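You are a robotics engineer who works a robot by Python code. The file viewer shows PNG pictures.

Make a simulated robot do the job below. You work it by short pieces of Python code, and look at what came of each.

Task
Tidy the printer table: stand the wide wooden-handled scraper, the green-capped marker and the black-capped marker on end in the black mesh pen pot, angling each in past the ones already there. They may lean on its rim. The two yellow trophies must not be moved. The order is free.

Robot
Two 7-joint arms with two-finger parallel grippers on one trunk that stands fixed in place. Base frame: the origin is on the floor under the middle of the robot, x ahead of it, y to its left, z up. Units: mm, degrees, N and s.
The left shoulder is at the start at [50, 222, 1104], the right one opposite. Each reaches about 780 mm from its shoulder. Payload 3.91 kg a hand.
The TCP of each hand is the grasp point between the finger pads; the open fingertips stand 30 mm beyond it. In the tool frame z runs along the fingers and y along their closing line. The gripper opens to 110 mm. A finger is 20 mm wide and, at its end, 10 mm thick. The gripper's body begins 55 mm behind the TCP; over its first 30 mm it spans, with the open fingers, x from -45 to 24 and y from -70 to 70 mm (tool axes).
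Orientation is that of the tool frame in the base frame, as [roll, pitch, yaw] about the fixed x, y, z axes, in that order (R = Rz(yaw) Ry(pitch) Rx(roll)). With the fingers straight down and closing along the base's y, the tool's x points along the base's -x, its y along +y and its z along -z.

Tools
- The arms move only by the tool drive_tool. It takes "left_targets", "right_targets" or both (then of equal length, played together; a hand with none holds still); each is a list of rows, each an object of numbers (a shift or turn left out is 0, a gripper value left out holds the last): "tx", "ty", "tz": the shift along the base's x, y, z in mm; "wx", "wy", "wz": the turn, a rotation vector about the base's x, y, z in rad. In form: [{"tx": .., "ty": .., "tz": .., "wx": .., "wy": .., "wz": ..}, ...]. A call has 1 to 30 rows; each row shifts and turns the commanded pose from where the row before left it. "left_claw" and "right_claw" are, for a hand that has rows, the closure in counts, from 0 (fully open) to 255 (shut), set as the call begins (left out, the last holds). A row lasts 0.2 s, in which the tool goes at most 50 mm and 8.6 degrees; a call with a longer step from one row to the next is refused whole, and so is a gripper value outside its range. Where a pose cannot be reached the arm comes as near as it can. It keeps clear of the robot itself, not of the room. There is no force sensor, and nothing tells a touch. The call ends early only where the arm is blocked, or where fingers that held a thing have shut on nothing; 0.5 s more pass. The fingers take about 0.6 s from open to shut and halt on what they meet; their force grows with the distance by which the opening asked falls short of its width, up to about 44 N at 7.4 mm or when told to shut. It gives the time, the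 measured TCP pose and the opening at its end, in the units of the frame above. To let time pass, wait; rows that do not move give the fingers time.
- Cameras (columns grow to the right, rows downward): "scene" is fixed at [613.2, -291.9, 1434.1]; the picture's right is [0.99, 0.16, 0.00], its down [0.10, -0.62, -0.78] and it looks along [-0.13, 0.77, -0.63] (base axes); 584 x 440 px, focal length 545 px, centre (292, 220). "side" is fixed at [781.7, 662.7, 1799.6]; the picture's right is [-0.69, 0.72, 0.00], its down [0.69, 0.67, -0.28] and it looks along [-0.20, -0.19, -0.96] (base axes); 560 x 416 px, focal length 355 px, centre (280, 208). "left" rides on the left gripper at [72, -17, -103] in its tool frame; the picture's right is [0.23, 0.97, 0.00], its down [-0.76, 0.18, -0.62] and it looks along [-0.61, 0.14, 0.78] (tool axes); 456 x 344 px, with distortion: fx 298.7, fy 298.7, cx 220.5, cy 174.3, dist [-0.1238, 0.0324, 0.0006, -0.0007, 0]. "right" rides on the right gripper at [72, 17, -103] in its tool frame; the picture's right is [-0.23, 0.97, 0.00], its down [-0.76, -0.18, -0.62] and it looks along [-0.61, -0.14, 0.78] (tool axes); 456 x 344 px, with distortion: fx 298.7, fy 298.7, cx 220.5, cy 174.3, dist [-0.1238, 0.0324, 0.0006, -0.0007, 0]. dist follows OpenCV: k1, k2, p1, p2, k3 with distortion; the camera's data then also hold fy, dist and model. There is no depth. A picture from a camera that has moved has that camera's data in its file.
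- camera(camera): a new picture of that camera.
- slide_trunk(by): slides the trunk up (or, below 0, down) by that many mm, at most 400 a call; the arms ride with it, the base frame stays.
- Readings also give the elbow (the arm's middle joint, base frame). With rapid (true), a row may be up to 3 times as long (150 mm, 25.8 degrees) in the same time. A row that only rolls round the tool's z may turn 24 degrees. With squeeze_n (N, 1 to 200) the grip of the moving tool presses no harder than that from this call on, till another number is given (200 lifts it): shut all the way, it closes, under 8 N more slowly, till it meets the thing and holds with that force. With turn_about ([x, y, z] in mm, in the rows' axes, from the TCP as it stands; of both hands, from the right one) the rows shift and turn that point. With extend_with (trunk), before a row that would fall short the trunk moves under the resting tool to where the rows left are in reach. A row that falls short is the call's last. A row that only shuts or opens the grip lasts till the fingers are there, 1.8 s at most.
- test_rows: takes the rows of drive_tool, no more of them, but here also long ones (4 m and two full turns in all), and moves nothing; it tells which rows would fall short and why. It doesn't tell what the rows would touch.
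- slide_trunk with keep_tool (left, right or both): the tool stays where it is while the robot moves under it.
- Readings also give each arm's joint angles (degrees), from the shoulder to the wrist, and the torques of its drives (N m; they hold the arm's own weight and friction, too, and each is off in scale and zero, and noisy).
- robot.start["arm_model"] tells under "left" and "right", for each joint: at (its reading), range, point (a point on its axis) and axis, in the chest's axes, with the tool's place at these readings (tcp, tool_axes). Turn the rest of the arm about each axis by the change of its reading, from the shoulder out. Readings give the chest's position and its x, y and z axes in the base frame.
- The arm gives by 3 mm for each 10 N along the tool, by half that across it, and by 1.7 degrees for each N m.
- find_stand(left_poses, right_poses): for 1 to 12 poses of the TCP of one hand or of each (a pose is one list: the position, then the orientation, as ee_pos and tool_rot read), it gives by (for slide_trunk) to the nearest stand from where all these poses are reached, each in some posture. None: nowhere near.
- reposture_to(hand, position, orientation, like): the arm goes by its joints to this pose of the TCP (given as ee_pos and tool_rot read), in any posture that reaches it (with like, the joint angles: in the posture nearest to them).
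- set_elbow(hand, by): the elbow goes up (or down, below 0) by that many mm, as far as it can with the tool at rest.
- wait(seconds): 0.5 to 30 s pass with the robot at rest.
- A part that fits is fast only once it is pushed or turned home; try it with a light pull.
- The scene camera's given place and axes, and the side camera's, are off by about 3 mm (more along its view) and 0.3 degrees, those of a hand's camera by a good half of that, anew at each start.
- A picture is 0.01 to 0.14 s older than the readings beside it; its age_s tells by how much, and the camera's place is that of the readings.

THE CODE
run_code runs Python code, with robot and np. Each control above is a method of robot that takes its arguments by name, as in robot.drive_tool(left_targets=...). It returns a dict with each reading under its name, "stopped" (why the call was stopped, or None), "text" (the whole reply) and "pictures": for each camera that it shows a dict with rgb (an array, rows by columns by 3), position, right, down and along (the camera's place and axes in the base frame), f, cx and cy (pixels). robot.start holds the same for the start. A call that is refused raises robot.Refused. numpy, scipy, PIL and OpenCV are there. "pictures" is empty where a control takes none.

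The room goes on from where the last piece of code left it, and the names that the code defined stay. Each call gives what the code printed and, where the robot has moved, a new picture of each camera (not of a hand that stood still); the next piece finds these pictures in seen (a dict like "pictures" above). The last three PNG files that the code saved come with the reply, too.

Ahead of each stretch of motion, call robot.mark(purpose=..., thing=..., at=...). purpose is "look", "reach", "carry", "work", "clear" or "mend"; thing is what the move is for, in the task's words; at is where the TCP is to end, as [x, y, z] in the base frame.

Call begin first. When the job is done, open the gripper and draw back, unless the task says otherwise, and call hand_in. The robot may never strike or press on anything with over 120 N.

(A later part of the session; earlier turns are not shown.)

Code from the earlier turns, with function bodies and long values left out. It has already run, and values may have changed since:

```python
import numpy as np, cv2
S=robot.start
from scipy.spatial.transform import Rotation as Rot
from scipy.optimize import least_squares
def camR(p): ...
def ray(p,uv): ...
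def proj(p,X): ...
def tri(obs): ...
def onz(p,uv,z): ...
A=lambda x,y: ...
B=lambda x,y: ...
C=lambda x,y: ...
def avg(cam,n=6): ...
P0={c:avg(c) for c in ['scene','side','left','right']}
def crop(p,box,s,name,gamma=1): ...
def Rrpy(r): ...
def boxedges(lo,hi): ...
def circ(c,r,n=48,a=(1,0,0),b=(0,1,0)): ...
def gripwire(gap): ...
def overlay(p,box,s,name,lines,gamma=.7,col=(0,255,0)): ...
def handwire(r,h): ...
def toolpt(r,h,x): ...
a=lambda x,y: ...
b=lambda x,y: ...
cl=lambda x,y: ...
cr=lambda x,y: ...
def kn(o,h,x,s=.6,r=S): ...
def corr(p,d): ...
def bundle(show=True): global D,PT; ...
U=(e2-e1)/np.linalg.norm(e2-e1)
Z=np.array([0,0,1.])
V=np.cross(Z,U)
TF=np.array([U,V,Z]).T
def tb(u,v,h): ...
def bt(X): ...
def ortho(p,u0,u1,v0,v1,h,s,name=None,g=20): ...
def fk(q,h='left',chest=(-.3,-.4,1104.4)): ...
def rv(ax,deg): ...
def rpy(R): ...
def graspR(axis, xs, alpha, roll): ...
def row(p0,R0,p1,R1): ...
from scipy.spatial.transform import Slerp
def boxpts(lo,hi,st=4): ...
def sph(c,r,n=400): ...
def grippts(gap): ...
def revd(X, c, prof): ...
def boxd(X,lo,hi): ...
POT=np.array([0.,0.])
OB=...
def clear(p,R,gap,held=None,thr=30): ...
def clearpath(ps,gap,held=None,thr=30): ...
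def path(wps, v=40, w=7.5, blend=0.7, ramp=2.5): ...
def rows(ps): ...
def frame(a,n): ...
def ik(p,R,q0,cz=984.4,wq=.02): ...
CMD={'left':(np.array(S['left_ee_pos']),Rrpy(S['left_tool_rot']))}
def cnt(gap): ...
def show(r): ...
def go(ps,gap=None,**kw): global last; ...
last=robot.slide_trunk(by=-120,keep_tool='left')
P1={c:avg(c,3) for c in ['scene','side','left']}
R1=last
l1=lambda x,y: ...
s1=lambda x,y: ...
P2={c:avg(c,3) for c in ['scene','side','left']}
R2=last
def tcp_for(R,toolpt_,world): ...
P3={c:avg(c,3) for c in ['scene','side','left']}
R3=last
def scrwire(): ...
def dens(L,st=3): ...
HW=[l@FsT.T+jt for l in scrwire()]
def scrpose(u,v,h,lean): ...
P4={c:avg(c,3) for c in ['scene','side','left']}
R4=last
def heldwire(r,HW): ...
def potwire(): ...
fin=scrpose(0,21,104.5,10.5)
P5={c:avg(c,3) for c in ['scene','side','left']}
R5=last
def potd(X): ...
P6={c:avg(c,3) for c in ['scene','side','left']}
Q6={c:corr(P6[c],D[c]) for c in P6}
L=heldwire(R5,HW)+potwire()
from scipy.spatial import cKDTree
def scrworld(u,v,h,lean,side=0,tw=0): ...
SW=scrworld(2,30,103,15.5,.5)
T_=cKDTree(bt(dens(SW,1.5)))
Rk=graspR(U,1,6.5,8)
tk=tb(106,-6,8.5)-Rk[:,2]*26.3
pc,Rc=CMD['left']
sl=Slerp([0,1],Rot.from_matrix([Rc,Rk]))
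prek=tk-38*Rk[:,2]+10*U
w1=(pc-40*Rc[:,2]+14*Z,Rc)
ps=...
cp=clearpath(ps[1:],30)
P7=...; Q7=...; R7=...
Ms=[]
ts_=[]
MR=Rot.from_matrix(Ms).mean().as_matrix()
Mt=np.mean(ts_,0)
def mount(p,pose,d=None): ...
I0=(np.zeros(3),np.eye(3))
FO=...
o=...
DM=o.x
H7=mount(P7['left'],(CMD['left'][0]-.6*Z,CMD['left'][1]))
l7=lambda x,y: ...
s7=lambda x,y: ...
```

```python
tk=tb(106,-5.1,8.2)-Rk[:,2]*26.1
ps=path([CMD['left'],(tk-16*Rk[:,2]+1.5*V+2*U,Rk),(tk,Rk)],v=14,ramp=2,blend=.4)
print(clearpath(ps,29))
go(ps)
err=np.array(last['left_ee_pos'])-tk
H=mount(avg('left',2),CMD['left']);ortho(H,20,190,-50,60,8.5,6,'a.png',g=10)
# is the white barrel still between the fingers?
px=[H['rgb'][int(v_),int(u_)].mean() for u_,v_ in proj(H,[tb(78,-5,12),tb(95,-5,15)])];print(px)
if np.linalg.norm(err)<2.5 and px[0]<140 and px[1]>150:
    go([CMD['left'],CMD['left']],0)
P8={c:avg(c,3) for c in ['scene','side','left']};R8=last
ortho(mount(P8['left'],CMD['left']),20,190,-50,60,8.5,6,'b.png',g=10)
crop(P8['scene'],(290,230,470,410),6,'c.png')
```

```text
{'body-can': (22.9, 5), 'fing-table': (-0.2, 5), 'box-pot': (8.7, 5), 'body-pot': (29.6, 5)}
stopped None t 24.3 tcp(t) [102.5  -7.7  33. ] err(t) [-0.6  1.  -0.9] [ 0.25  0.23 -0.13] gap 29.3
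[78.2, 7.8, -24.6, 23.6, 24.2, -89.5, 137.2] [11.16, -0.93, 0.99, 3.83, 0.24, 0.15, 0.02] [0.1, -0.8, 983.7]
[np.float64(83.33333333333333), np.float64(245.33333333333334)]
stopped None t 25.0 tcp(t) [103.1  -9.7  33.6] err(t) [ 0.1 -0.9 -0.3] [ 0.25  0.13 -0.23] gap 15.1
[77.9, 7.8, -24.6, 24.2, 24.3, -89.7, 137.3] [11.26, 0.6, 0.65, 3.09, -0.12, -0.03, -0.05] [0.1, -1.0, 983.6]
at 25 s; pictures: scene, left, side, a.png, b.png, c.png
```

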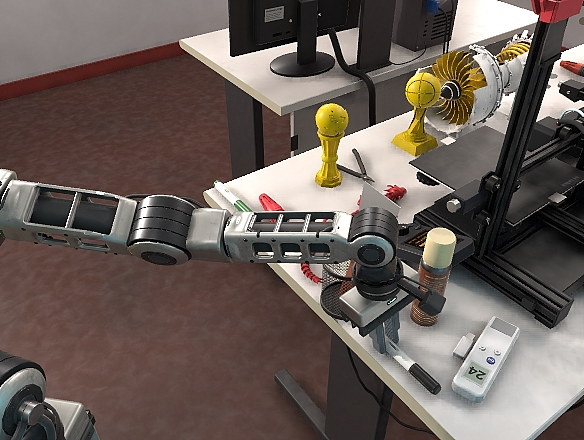

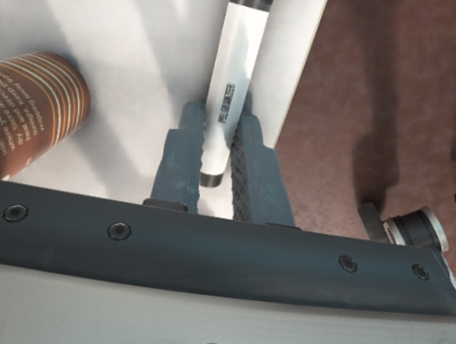

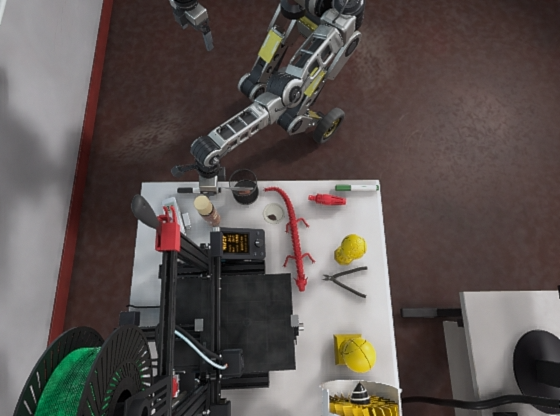

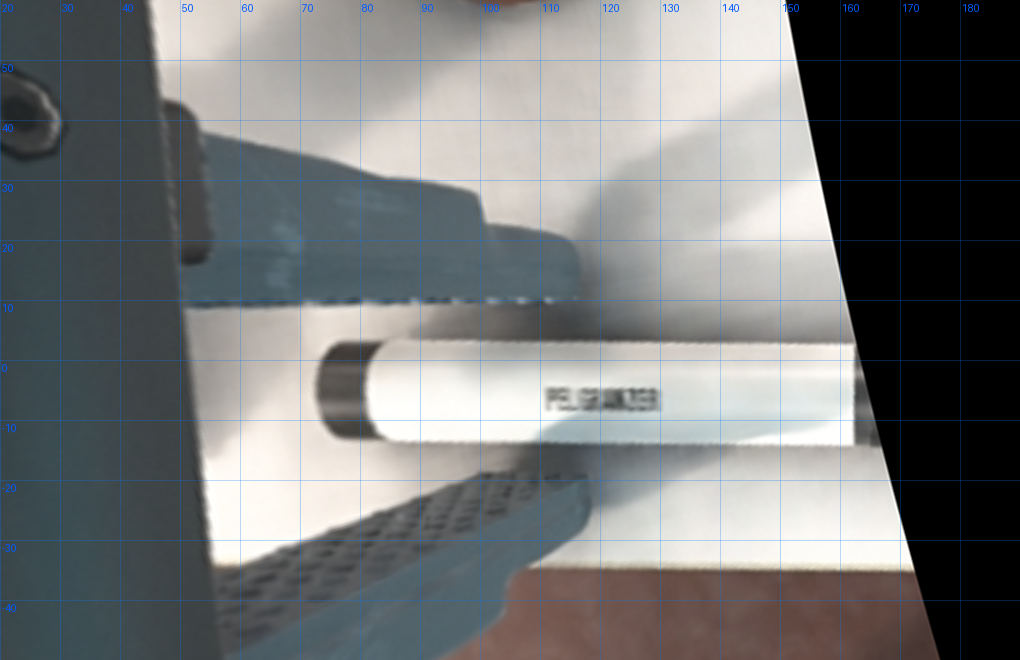

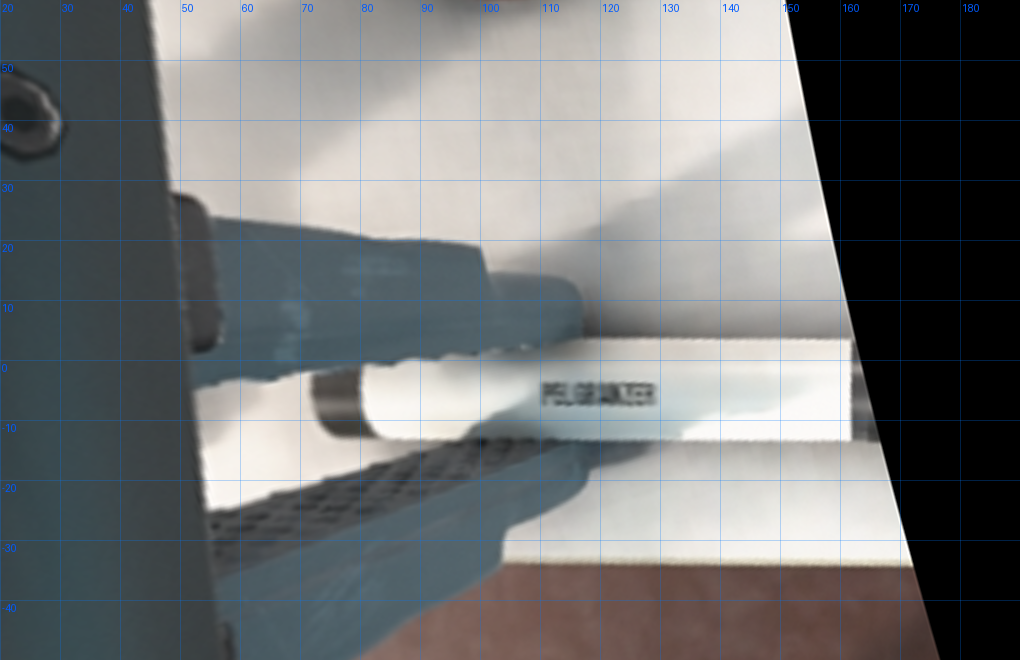

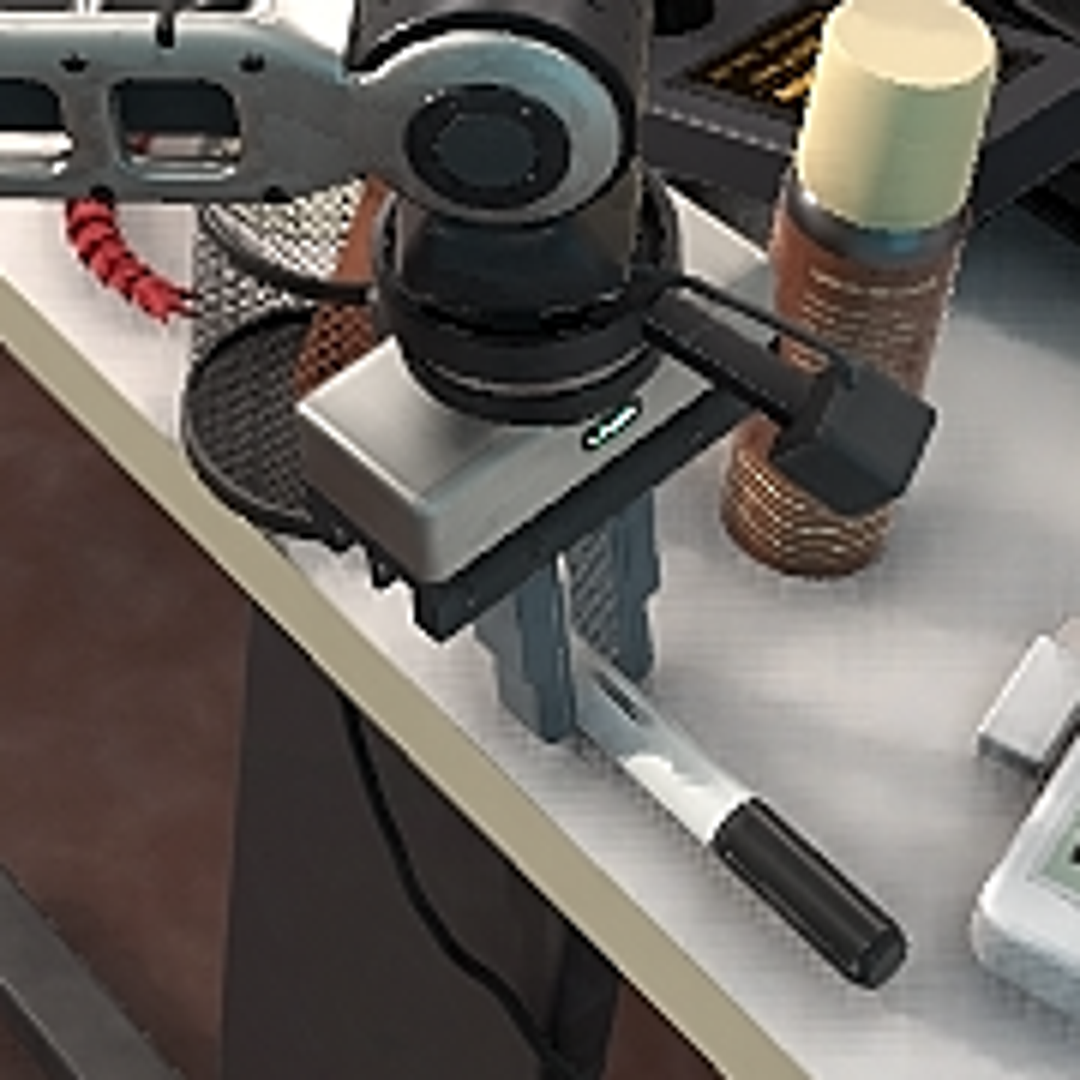

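```python
def markerwire(tail,ax,n=8):
    F=frame(ax,[0,1,0] if abs(ax[1])<.9 else [1,0,0]);L=[]
    for s_,r_ in [(0,8),(86,8.6),(133,8.8)]: L.append(circ(tail+s_*ax,r_,24,F[:,1],F[:,2]))
    return L+[np.array([tail,tail+135*ax])]
def markerpts(tail,ax):
    F=frame(ax,[0,1,0] if abs(ax[1])<.9 else [1,0,0]);return np.vstack([circ(tail+s_*ax,8.5 if s_<86 else 9.2,16,F[:,1],F[:,2]) for s_ in np.linspace(0,135,46)])
pc,Rc=CMD['left'];kt=Rc.T@(tb(76.3,-4.9,8.5)-pc);kax=Rc.T@U;print(kt,kax)
held=markerpts(kt,kax);HW=markerwire(kt,kax)
def mkpose(t0,ax,bot,top,head=0):
    b_,t_=tb(*bot),tb(*top);R=frame(b_-t_,rv(Z,head)@V)@frame(ax,[0,0,1]).T
    return tcp_for(R,t0+135*ax,b_),R
fin=mkpose(kt,kax,(17,-19,10),(25.5,6,97));over=mkpose(kt,kax,(17,-19,118),(25.5,-4,207))
print(clear(*fin,26,held),clear(*over,16,held))
sl=Slerp([0,1],Rot.from_matrix([Rc,over[1]]))
ps=path([CMD['left'],(pc-50*Rc[:,2]+10*U-8*V,Rc),(tb(88,-50,195),sl(.42).as_matrix()),(over[0]+14*U+5*Z-6*V,sl(.82).as_matrix()),over],v=36,w=7.8,blend=.45)
cp=clearpath(ps[1:],16,held);print(len(ps),cp)
t=robot.test_rows(left_targets=rows(ps+[fin]))['text'];print(t)
if t.startswith('every') and min(v[0] for k,v in cp.items() if 'table' not in k)>7:
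    robot.mark(purpose='carry',thing='black-capped marker',at=[float(x) for x in fin[0]])
    go(ps)
    P9={c:avg(c,3) for c in ['scene','side','left']};R9=last;Q9={c:corr(P9[c],D[c]) for c in P9}
    L=heldwire(R9,HW)+potwire()+SW
    overlay(Q9['scene'],(280,130,420,330),6,'a.png',L,1)
    overlay(Q9['side'],(190,110,300,220),8,'b.png',L,1)
```

```text
[-29.47860462  -0.23980554  22.4703495 ] [ 9.93571856e-01 -6.40784993e-16  1.13203214e-01]
{'fing-pot': 0.8, 'fing-scr': 10.9, 'held-pot': 2.6, 'held-table': 7.3, 'held-scr': 6.3} {'held-pot': 20.3}
20 {'fing-table': (7.4, 0), 'body-can': (24.9, 0), 'box-pot': (10.0, 0), 'held-table': (6.0, 0), 'held-pot': (19.2, 16)}
every row is in reach
stopped None t 29.0 tcp(t) [ 26.9 -27.1 226.9] err(t) [-0.4 -0.7 -1.6] [0.17 0.47 0.19] gap 15.1
[90.8, 37.4, -83.0, 93.6, 15.6, -105.1, 80.2] [10.09, -0.2, 6.67, 0.1, -0.85, 0.05, -0.03] [0.0, 0.7, 985.1]
at 29 s; pictures: scene, left, side, a.png, b.png
```

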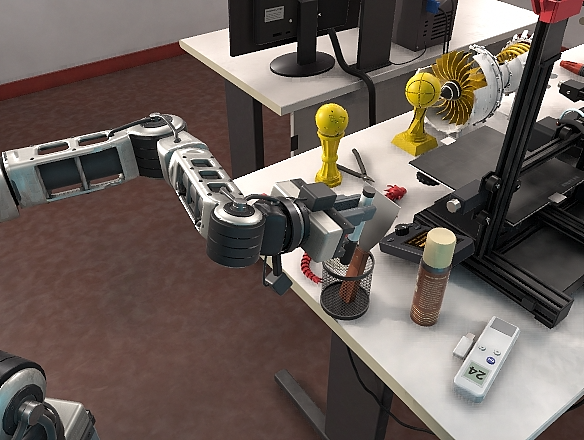

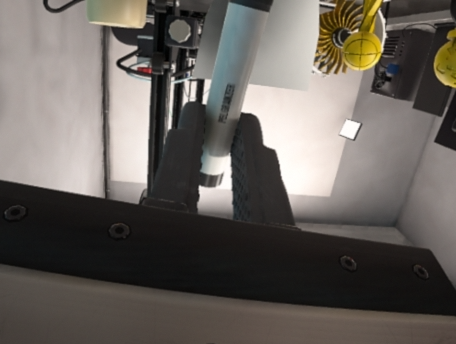

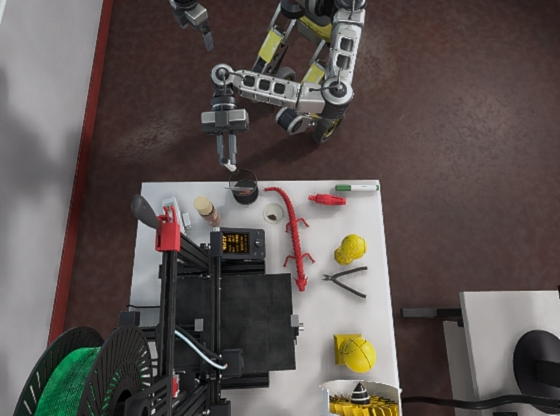

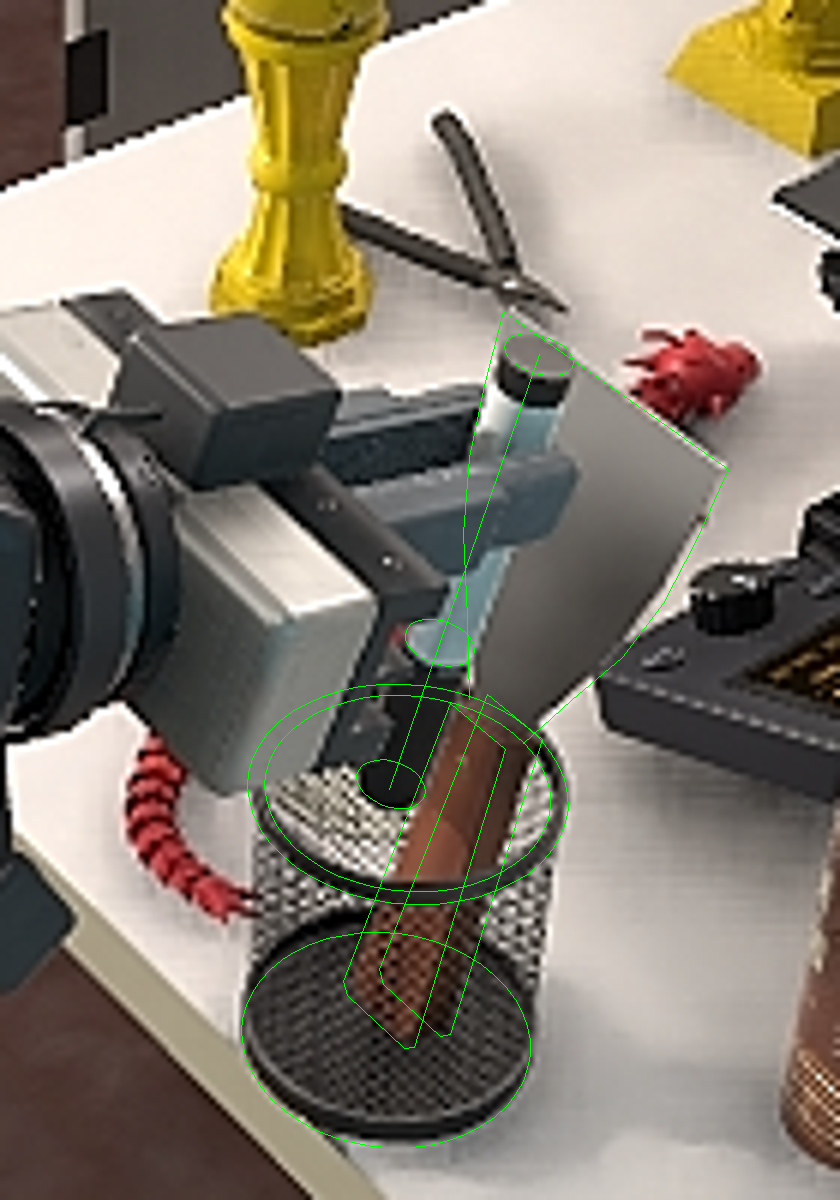

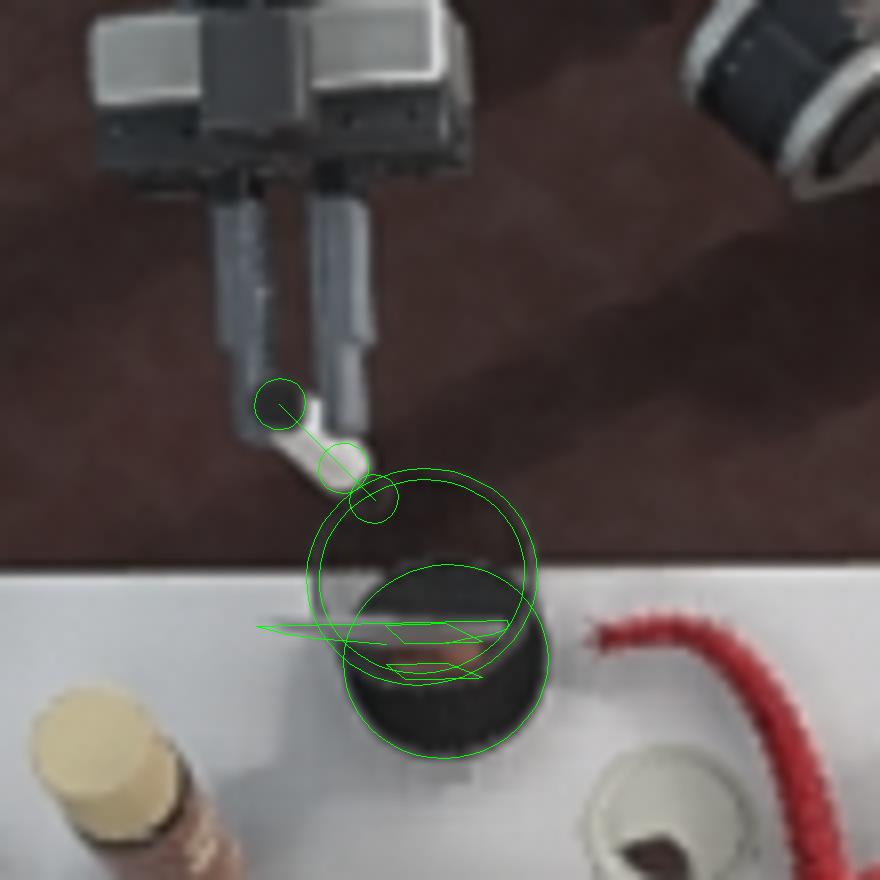

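```python
fin=mkpose(kt,kax,(16,-19.5,12.2),(24.5,7,97));mid=mkpose(kt,kax,(16.5,-13,75),(25,8,163))
ps=path([CMD['left'],mid,fin],v=26,ramp=3,blend=.5)
print(clearpath(ps,16,held),clear(*fin,26))
go(ps)
PA={c:avg(c,3) for c in ['scene','side','left']};RA=last;QA={c:corr(PA[c],D[c]) for c in PA}
L=heldwire(RA,HW)+potwire()+SW
overlay(QA['scene'],(280,160,420,330),6,'a.png',L,1)
overlay(QA['side'],(190,110,300,220),8,'b.png',L,1)
```

```text
{'held-pot': (2.9, 8), 'held-scr': (6.9, 8), 'fing-scr': (9.9, 8), 'fing-pot': (2.1, 8), 'held-table': (9.3, 8)} {'fing-pot': 2.1, 'fing-scr': 9.9}
stopped None t 31.0 tcp(t) [ 27.  -12.4 120.8] err(t) [ 0.1 -0.5 -1.9] [ 0.21  0.39 -0.27] gap 15.1
[81.2, 37.7, -84.1, 89.4, 16.7, -98.8, 86.7] [10.15, 0.93, 7.02, 0.49, -0.65, -0.21, -0.08] [0.4, -0.6, 983.2]
at 31 s; pictures: scene, left, side, a.png, b.png
```

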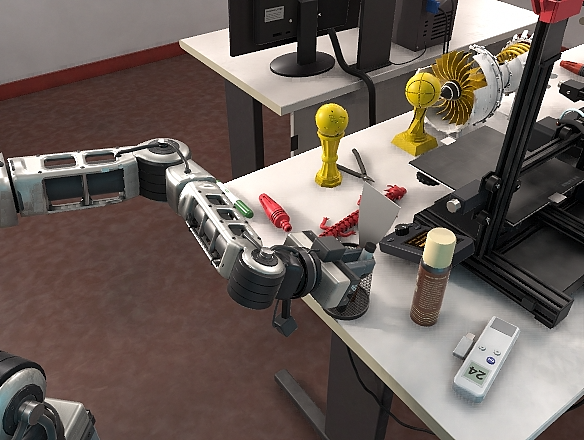

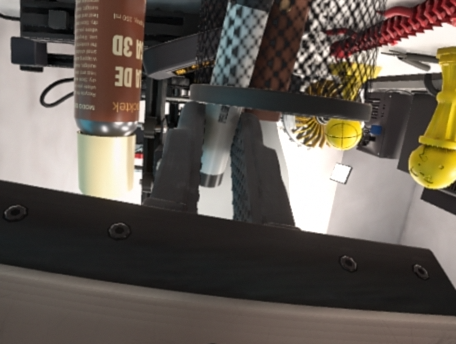

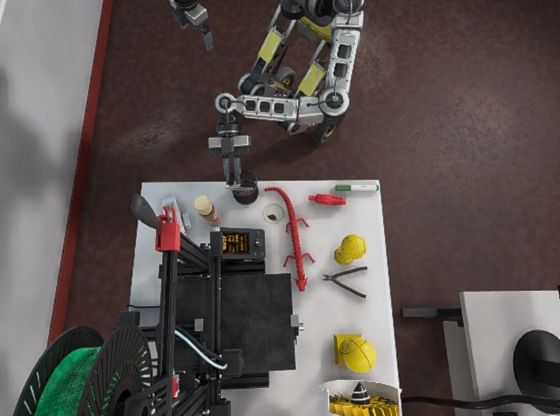

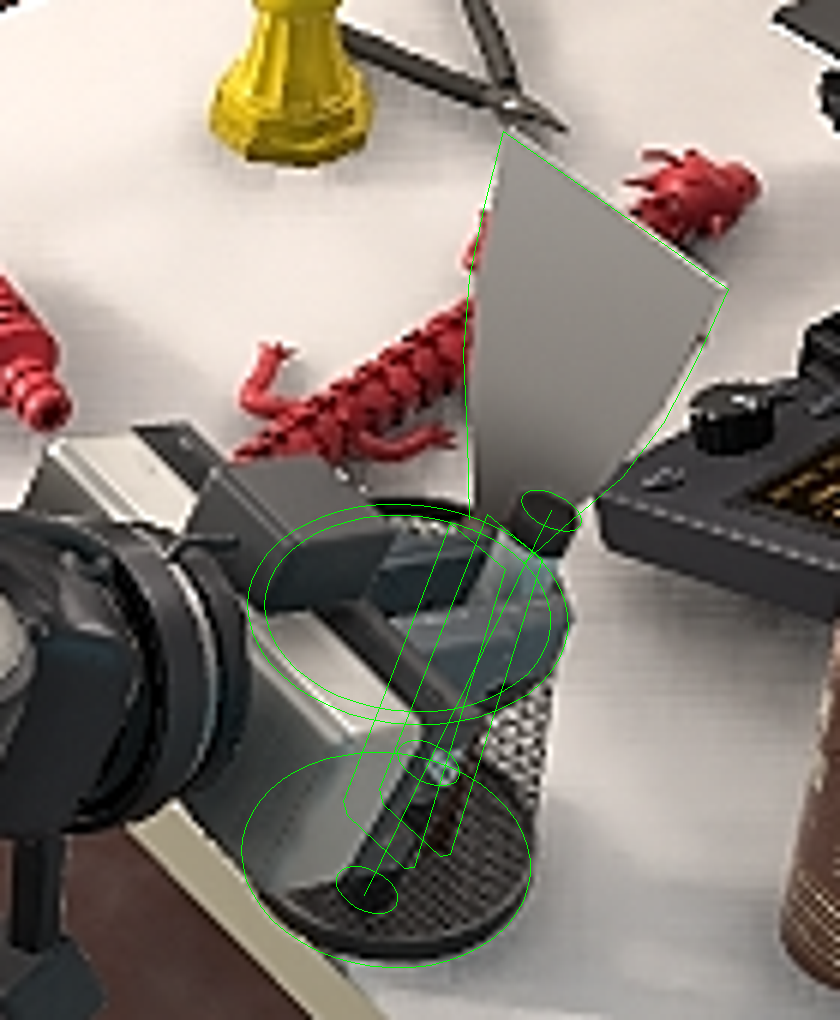

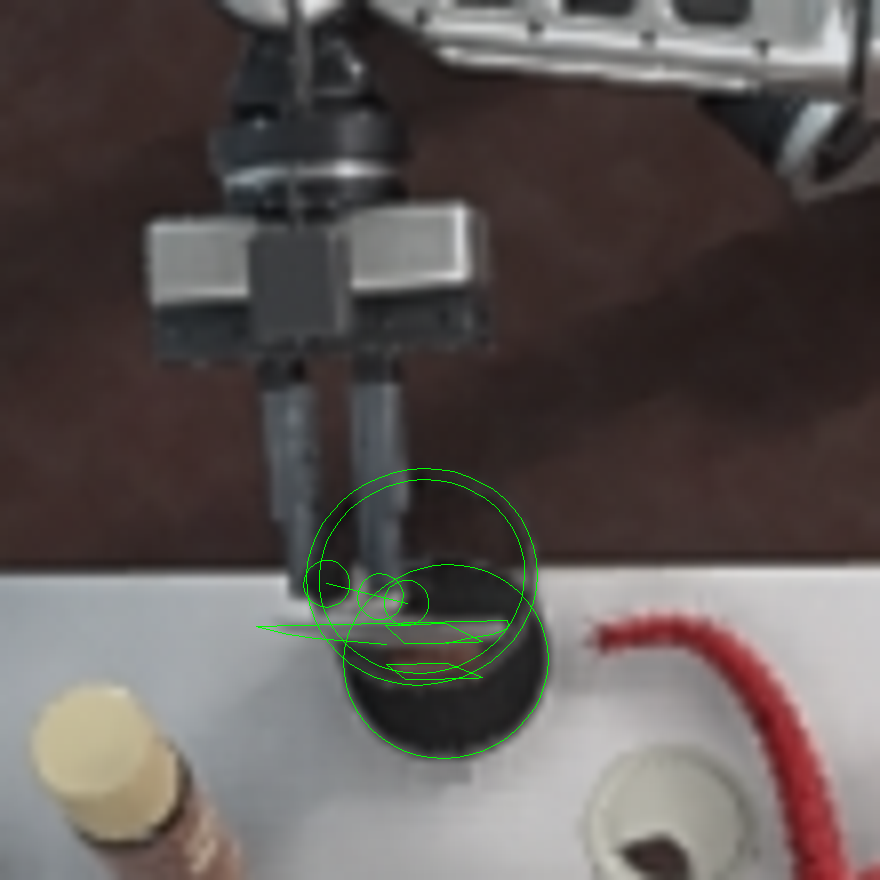

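```python
Rg_=graspR(U,1,20,0);tg=tcp_for(Rg_,(-10,0,30),tb(-413+15,-3.2,1.0));preg=tg-38*Rg_[:,2]
gt=Rg_.T@(tb(-413,-3.2,8.3)-tg);gax=Rg_.T@U
gfin=mkpose(gt,gax,(-14,-19.5,8),(-22.5,7,97));gover=mkpose(gt,gax,(-14,-17,118),(-22.5,-2,207))
pc,Rc=CMD['left'];sl=Slerp([0,1],Rot.from_matrix([Rc,Rg_]))
w1=(pc-45*Rc[:,2]+10*Z,Rc)
ps=path([CMD['left'],w1,(tb(-80,-70,150),sl(.25).as_matrix()),(preg-30*Rg_[:,2]+25*U-8*V,sl(.96).as_matrix()),(preg,Rg_)],v=40,w=7.8,blend=.4)
KP=markerpts(toolpt(RA,'left',kt),Rrpy(RA['left_tool_rot'])@kax);TK=cKDTree(bt(KP));OB['blk']=lambda X:TK.query(X)[0]
cp=clearpath(ps[2:],30);print(len(ps),cp,clear(*ps[1],30))
t=robot.test_rows(left_targets=rows(ps+[(tg,Rg_),(tg+80*Z,Rg_),gover,gfin]))['text'];print(t)
robot.mark(purpose='clear',thing='black-capped marker',at=[float(x) for x in w1[0]])
go([CMD['left'],CMD['left']],28)
crop(avg('left',1),(60,0,400,240),3,'b.png')
if t.startswith('every') and min(v[0] for v in cp.values())>5:
    robot.mark(purpose='reach',thing='green-capped marker',at=[float(x) for x in tg])
    go(ps,34)
    PB={c:avg(c,3) for c in ['scene','side','left']};RB=last;QB={c:corr(PB[c],D[c]) for c in PB}
    overlay(QB['scene'],(280,160,420,330),6,'a.png',potwire()+SW[:1],1)
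    overlay(QB['side'],(210,150,280,220),12,'b.png',[],.7)
    ortho(mount(PB['left'],CMD['left']),-450,-290,-50,50,8.3,7,'c.png',g=10)
```

```text
21 {'fing-pot': (19.0, 0), 'fing-blk': (18.3, 0)} {'fing-pot': 6.4, 'fing-scr': 17.6, 'fing-blk': 6.1}
every row is in reach
stopped None t 31.6 tcp(t) [ 26.  -12.1 121.6] err(t) [-0.8 -0.3 -1.1] [ 0.12  0.45 -0.08] gap 28.2
[81.3, 37.7, -84.1, 89.4, 16.8, -98.9, 86.6] [9.51, 0.47, 6.53, 0.44, -0.77, -0.07, 0.01] [0.4, -0.6, 983.2]
stopped None t 36.0 tcp(t) [-412.7   -4.2   67.1] err(t) [-0.9 -1.  -1.2] [ 0.    0.2  -0.47] gap 34.2
[74.0, 102.9, -76.7, 75.7, 113.0, -82.6, 106.8] [1.68, 4.43, 6.92, -0.59, 0.16, -0.01, 0.0] [-0.3, -0.0, 983.7]
at 36 s; pictures: scene, left, side, a.png, b.png, c.png
```

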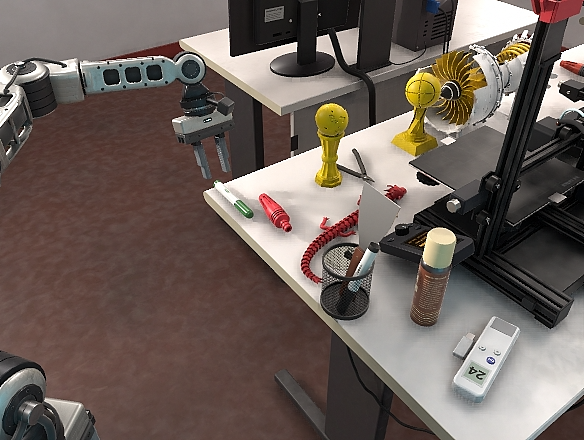

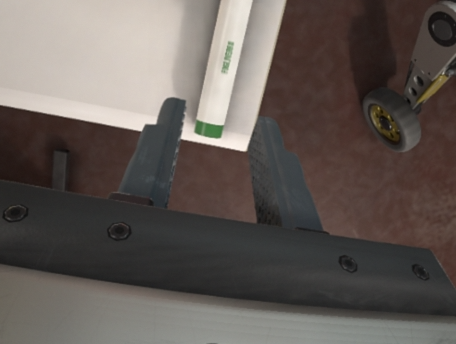

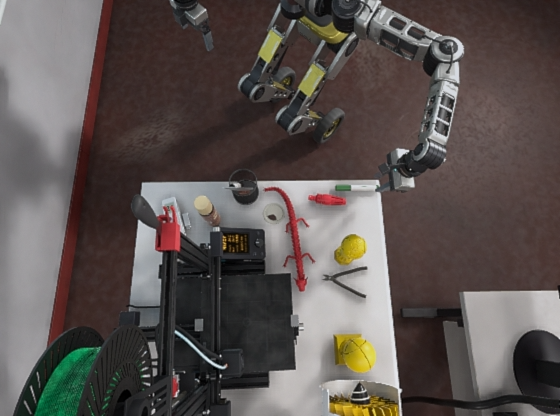

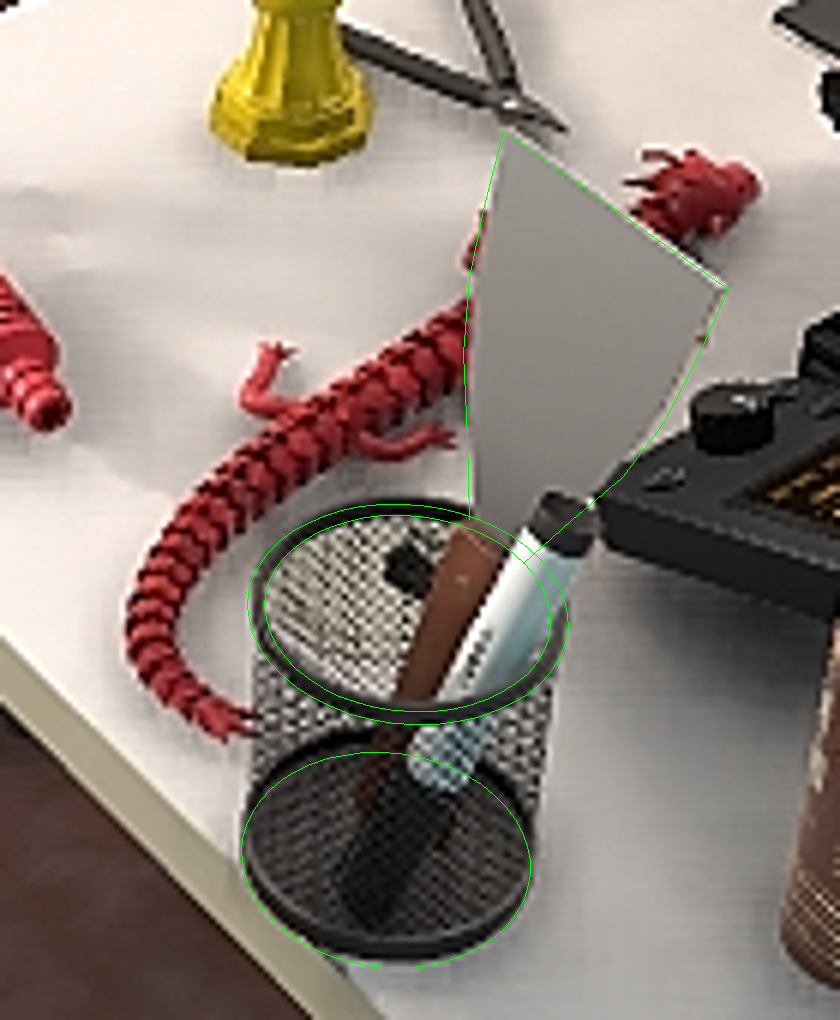

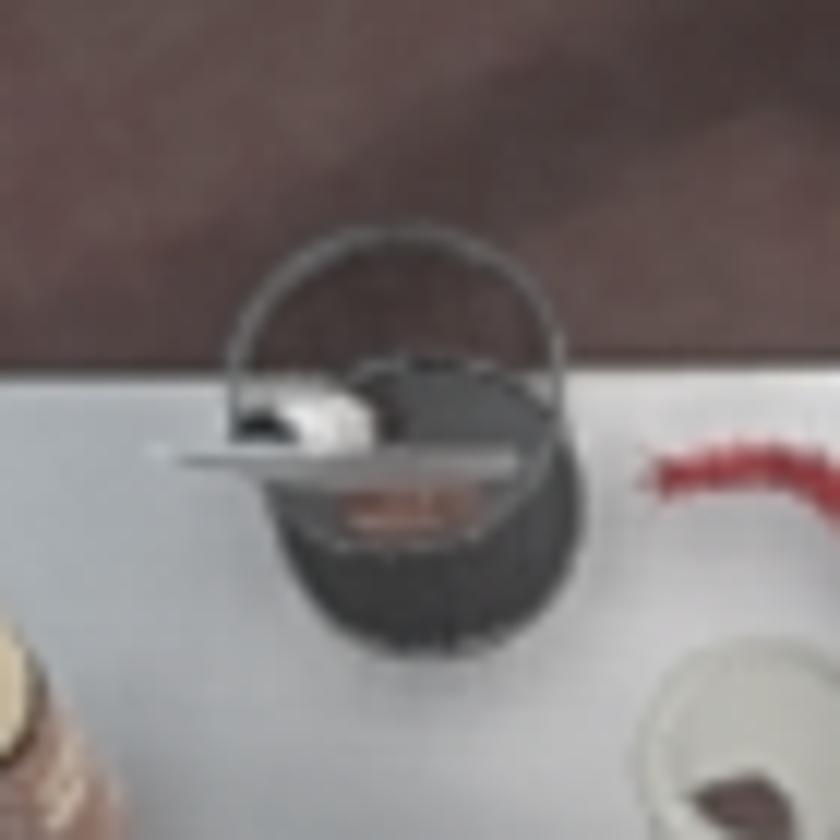

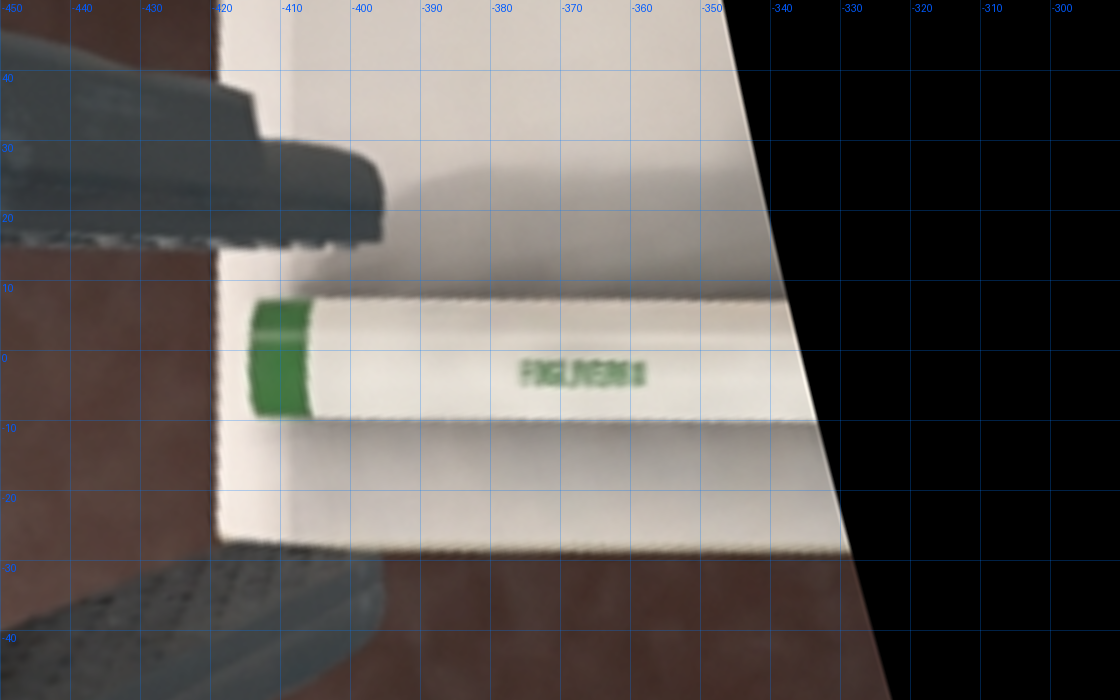

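```python
sb=lambda x,y:np.array([280+x/6,160+y/6])
ktop,e=tri([(QB['scene'],sb(570,513)),(QB['side'],np.array([210+263/12,150+445/12]))]);kbot=onz(QB['scene'],sb(364,905),756)
print(np.round(bt(ktop),1),e,np.round(bt(kbot),1),np.linalg.norm(ktop-kbot))
TK=cKDTree(bt(markerpts(ktop,(kbot-ktop)/np.linalg.norm(kbot-ktop))))
tg=tcp_for(Rg_,(-10,0,30),tb(-413.5+15,-2.0,1.2))
go(path([CMD['left'],(tg,Rg_)],v=16,ramp=2))
err=np.array(last['left_ee_pos'])-tg
H=mount(avg('left',2),CMD['left'])
px=[H['rgb'][int(v_),int(u_)].astype(int) for u_,v_ in proj(H,[tb(-409.5,-2,15)])][0];print(px)
if np.linalg.norm(err)<2.8 and px[1]>px[0]+15:
    go([CMD['left'],CMD['left']],0)
PC={c:avg(c,3) for c in ['scene','left']};RC=last
ortho(mount(PC['left'],CMD['left']),-450,-290,-50,50,8.3,7,'c.png',g=10)
```

```text
[ 27.   29.4 131.4] [[0.0, 0.0], [0.0, -0.0]] [ 15.1 -19.2   6. ] 134.98109105599397
stopped None t 37.4 tcp(t) [-400.2   -3.    31.8] err(t) [-0.8 -1.  -1. ] [ 0.1   0.3  -0.53] gap 34.1
[71.8, 101.5, -81.3, 76.7, 114.7, -75.6, 106.5] [2.04, 5.26, 6.52, -0.62, 0.24, -0.15, -0.02] [-0.2, -0.0, 983.7]
[ 65 114  65]
stopped None t 37.9 tcp(t) [-400.1   -3.2   31.8] err(t) [-0.7 -1.2 -1. ] [ 0.    0.3  -0.57] gap 15.4
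[71.8, 101.5, -81.3, 76.7, 114.8, -75.7, 106.5] [2.26, 6.01, 6.65, -0.77, 0.23, 0.1, -0.05] [-0.2, -0.0, 983.6]
at 38 s; pictures: scene, left, side, c.png
```

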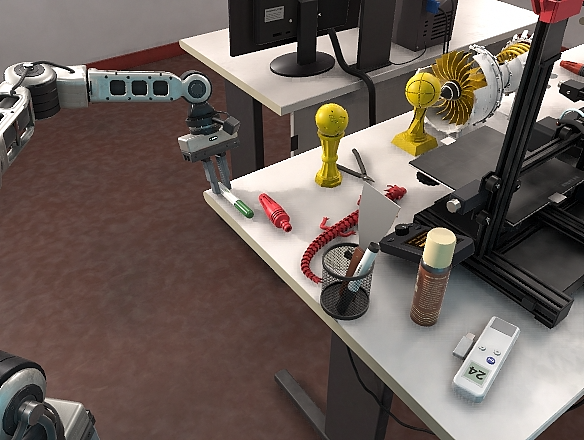

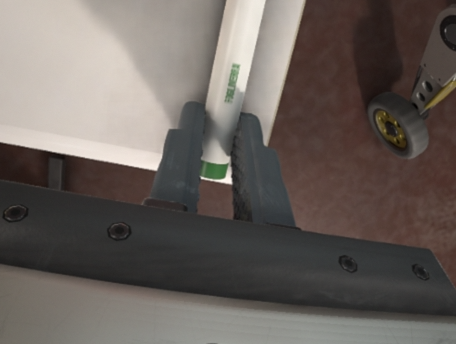

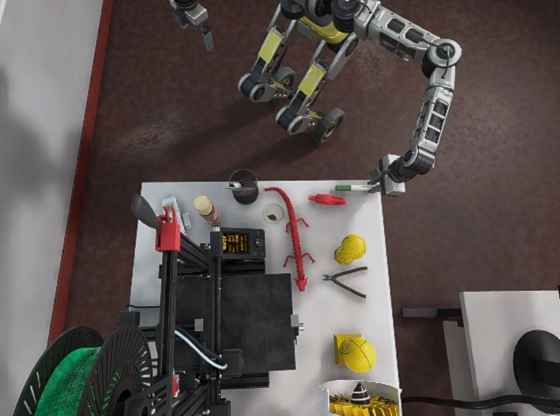

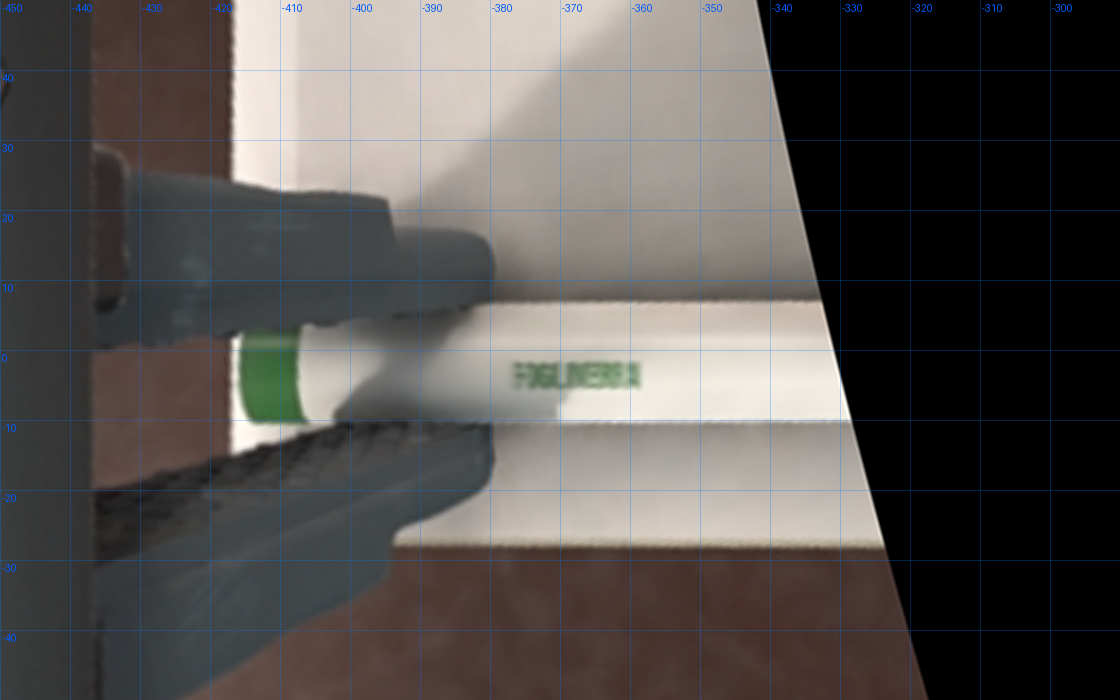

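```python
pc,Rc=CMD['left'];gt=Rc.T@(tb(-414,-1.8,9.2)-pc);gax=Rc.T@U
held=np.vstack([markerpts(gt,gax),[gt+s_*gax+[0,12,0] for s_ in range(92,132,3)]]);HW=markerwire(gt,gax)
gfin=mkpose(gt,gax,(-11.5,-19.5,8.5),(-21.5,9,97));gover=mkpose(gt,gax,(-11.5,-17,118),(-21.5,-2,207));gmid=mkpose(gt,gax,(-12,-13,75),(-22,8,163))
print(clear(*gfin,26,held))
sl=Slerp([0,1],Rot.from_matrix([Rc,gover[1]]))
ps=path([CMD['left'],(pc+50*Z-5*V,Rc),(tb(-290,-40,185),sl(.35).as_matrix()),(gover[0]-70*U+8*Z-10*V,sl(.88).as_matrix()),gover],v=40,w=7.8,blend=.45)
cp=clearpath(ps[2:],16,held);print(len(ps),cp)
t=robot.test_rows(left_targets=rows(ps+[gmid,gfin]))['text'];print(t)
if t.startswith('every') and min(v[0] for k,v in cp.items() if 'table' not in k and 'clutter' not in k)>7:
    robot.mark(purpose='carry',thing='green-capped marker',at=[float(x) for x in gfin[0]])
    go(ps)
    PD={c:avg(c,3) for c in ['scene','side']};RD=last;QD={c:corr(PD[c],D[c]) for c in PD}
    L=heldwire(RD,HW)+potwire()+SW[:1]
    overlay(QD['scene'],(280,130,420,330),6,'a.png',L,1)
    overlay(QD['side'],(190,110,300,220),8,'b.png',L,1)
```

```text
{'fing-pot': 3.9, 'fing-scr': 8.7, 'fing-blk': 16.5, 'held-pot': 4.2, 'held-table': 5.5, 'held-clutter': 24.4, 'held-scr': 5.2, 'held-blk': 8.7}
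19 {'held-clutter': (6.8, 0), 'held-pot': (20.3, 15)}
every row is in reach
stopped None t 41.9 tcp(t) [-25.9 -20.6 237.7] err(t) [-0.5 -0.2 -2.1] [0.26 0.43 0.12] gap 15.4
[91.1, 48.7, -73.4, 101.1, 31.1, -102.8, 84.4] [8.84, -0.39, 7.0, -0.1, -0.61, 0.17, -0.09] [0.7, 0.6, 984.6]
at 42 s; pictures: scene, left, side, a.png, b.png
```

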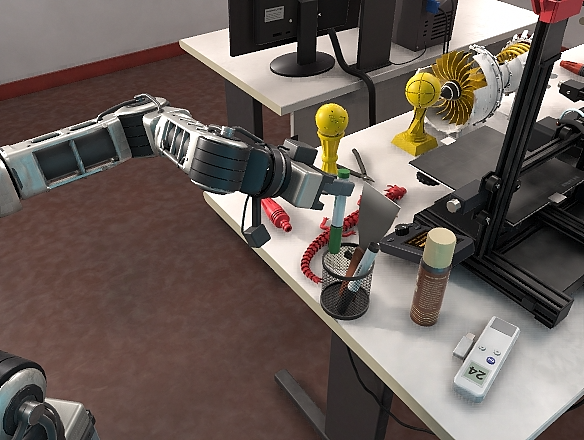

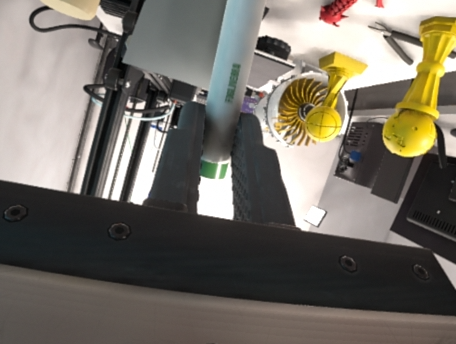

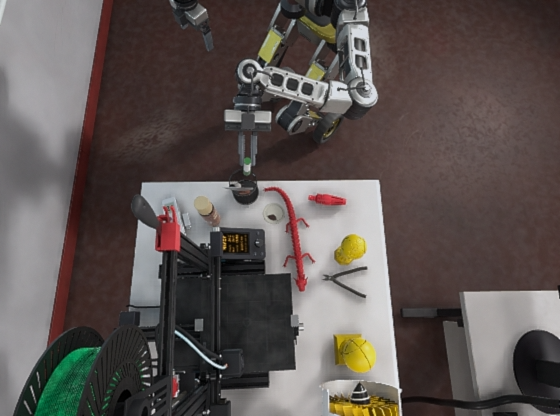

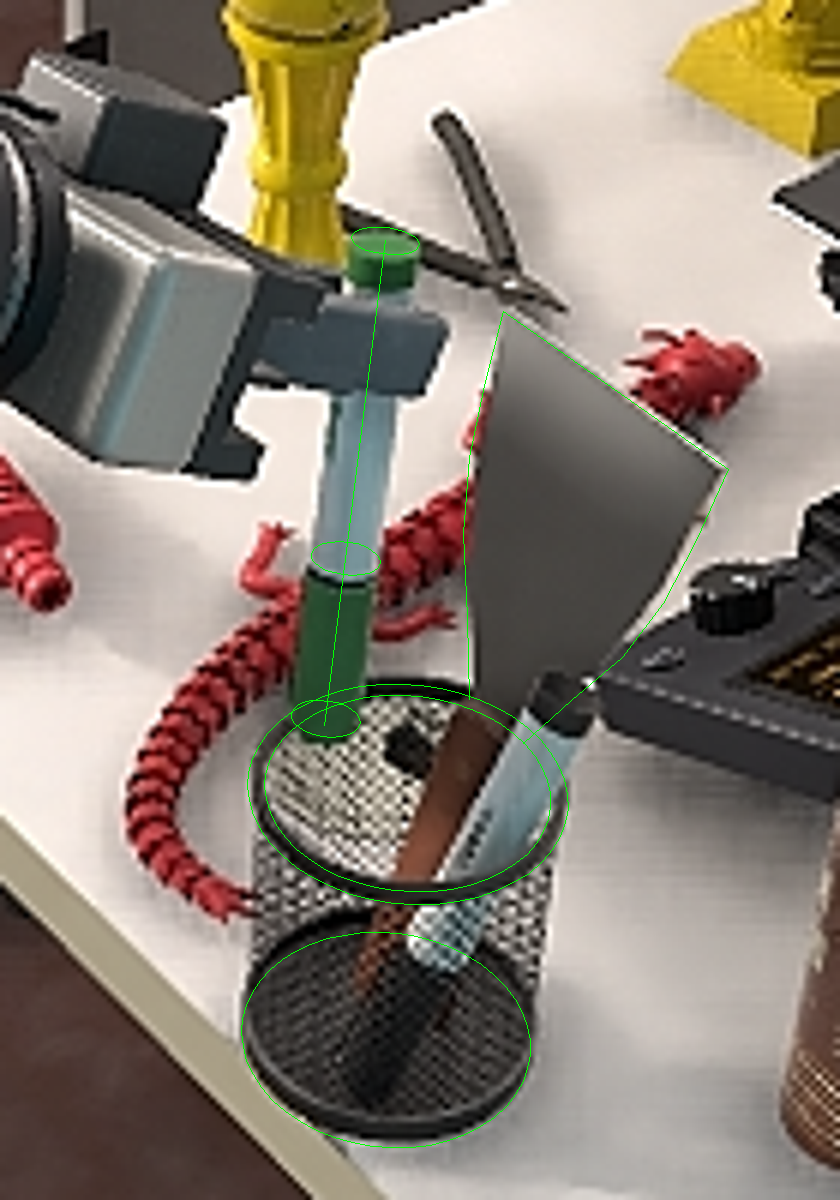

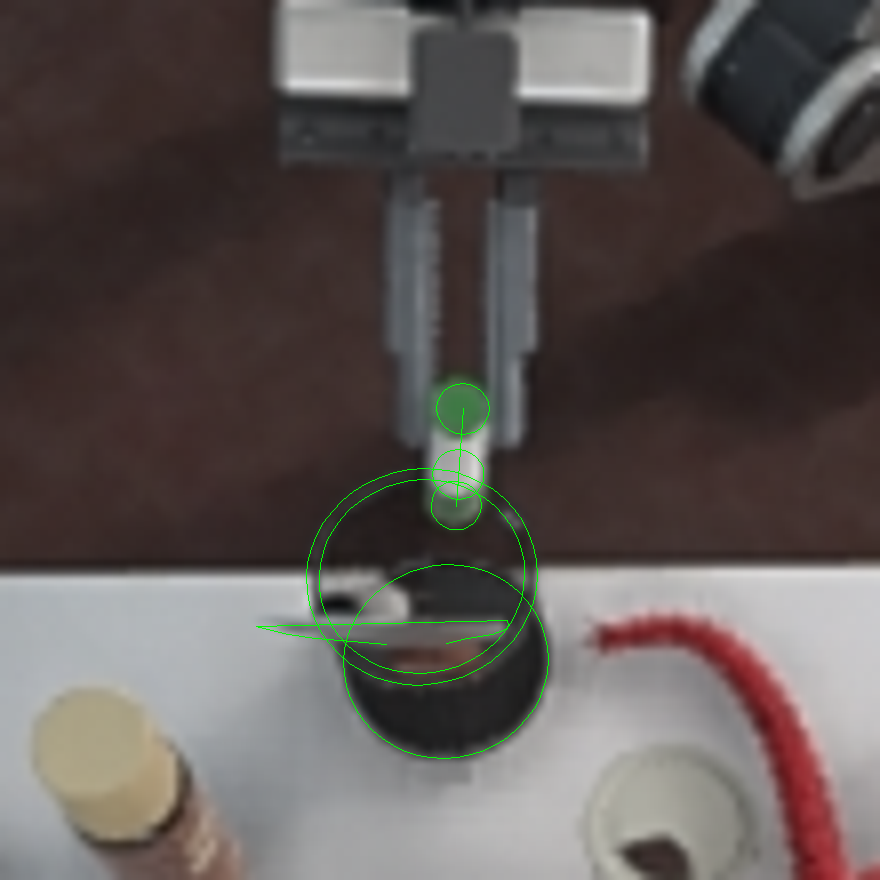

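```python
gfin=mkpose(gt,gax,(-11,-19.5,9.3),(-21,9,97))
ps=path([CMD['left'],gmid,gfin],v=26,ramp=3,blend=.5)
cp=clearpath(ps,16,held);print(cp);assert min(v[0] for v in cp.values())>2.5
go(ps)
PE={c:avg(c,3) for c in ['scene','side']};RE=last;QE={c:corr(PE[c],D[c]) for c in PE}
L=heldwire(RE,HW)+potwire()+SW[:1]
overlay(QE['scene'],(280,160,420,330),6,'a.png',L,1)
```

```text
{'held-pot': (4.4, 8), 'held-scr': (5.2, 8), 'held-blk': (8.2, 8), 'fing-scr': (8.9, 8), 'fing-blk': (20.9, 8), 'fing-pot': (4.6, 8), 'held-table': (6.3, 8), 'held-clutter': (25.0, 8)}
stopped None t 43.8 tcp(t) [-25.1  -4.4 128.6] err(t) [-0.1  0.6 -1.7] [ 0.2   0.48 -0.09] gap 15.4
[80.7, 51.2, -75.5, 98.8, 32.7, -92.8, 89.6] [8.5, 0.23, 7.36, 0.39, -0.56, 0.11, -0.11] [0.9, -0.9, 982.1]
at 44 s; pictures: scene, left, side, a.png
```

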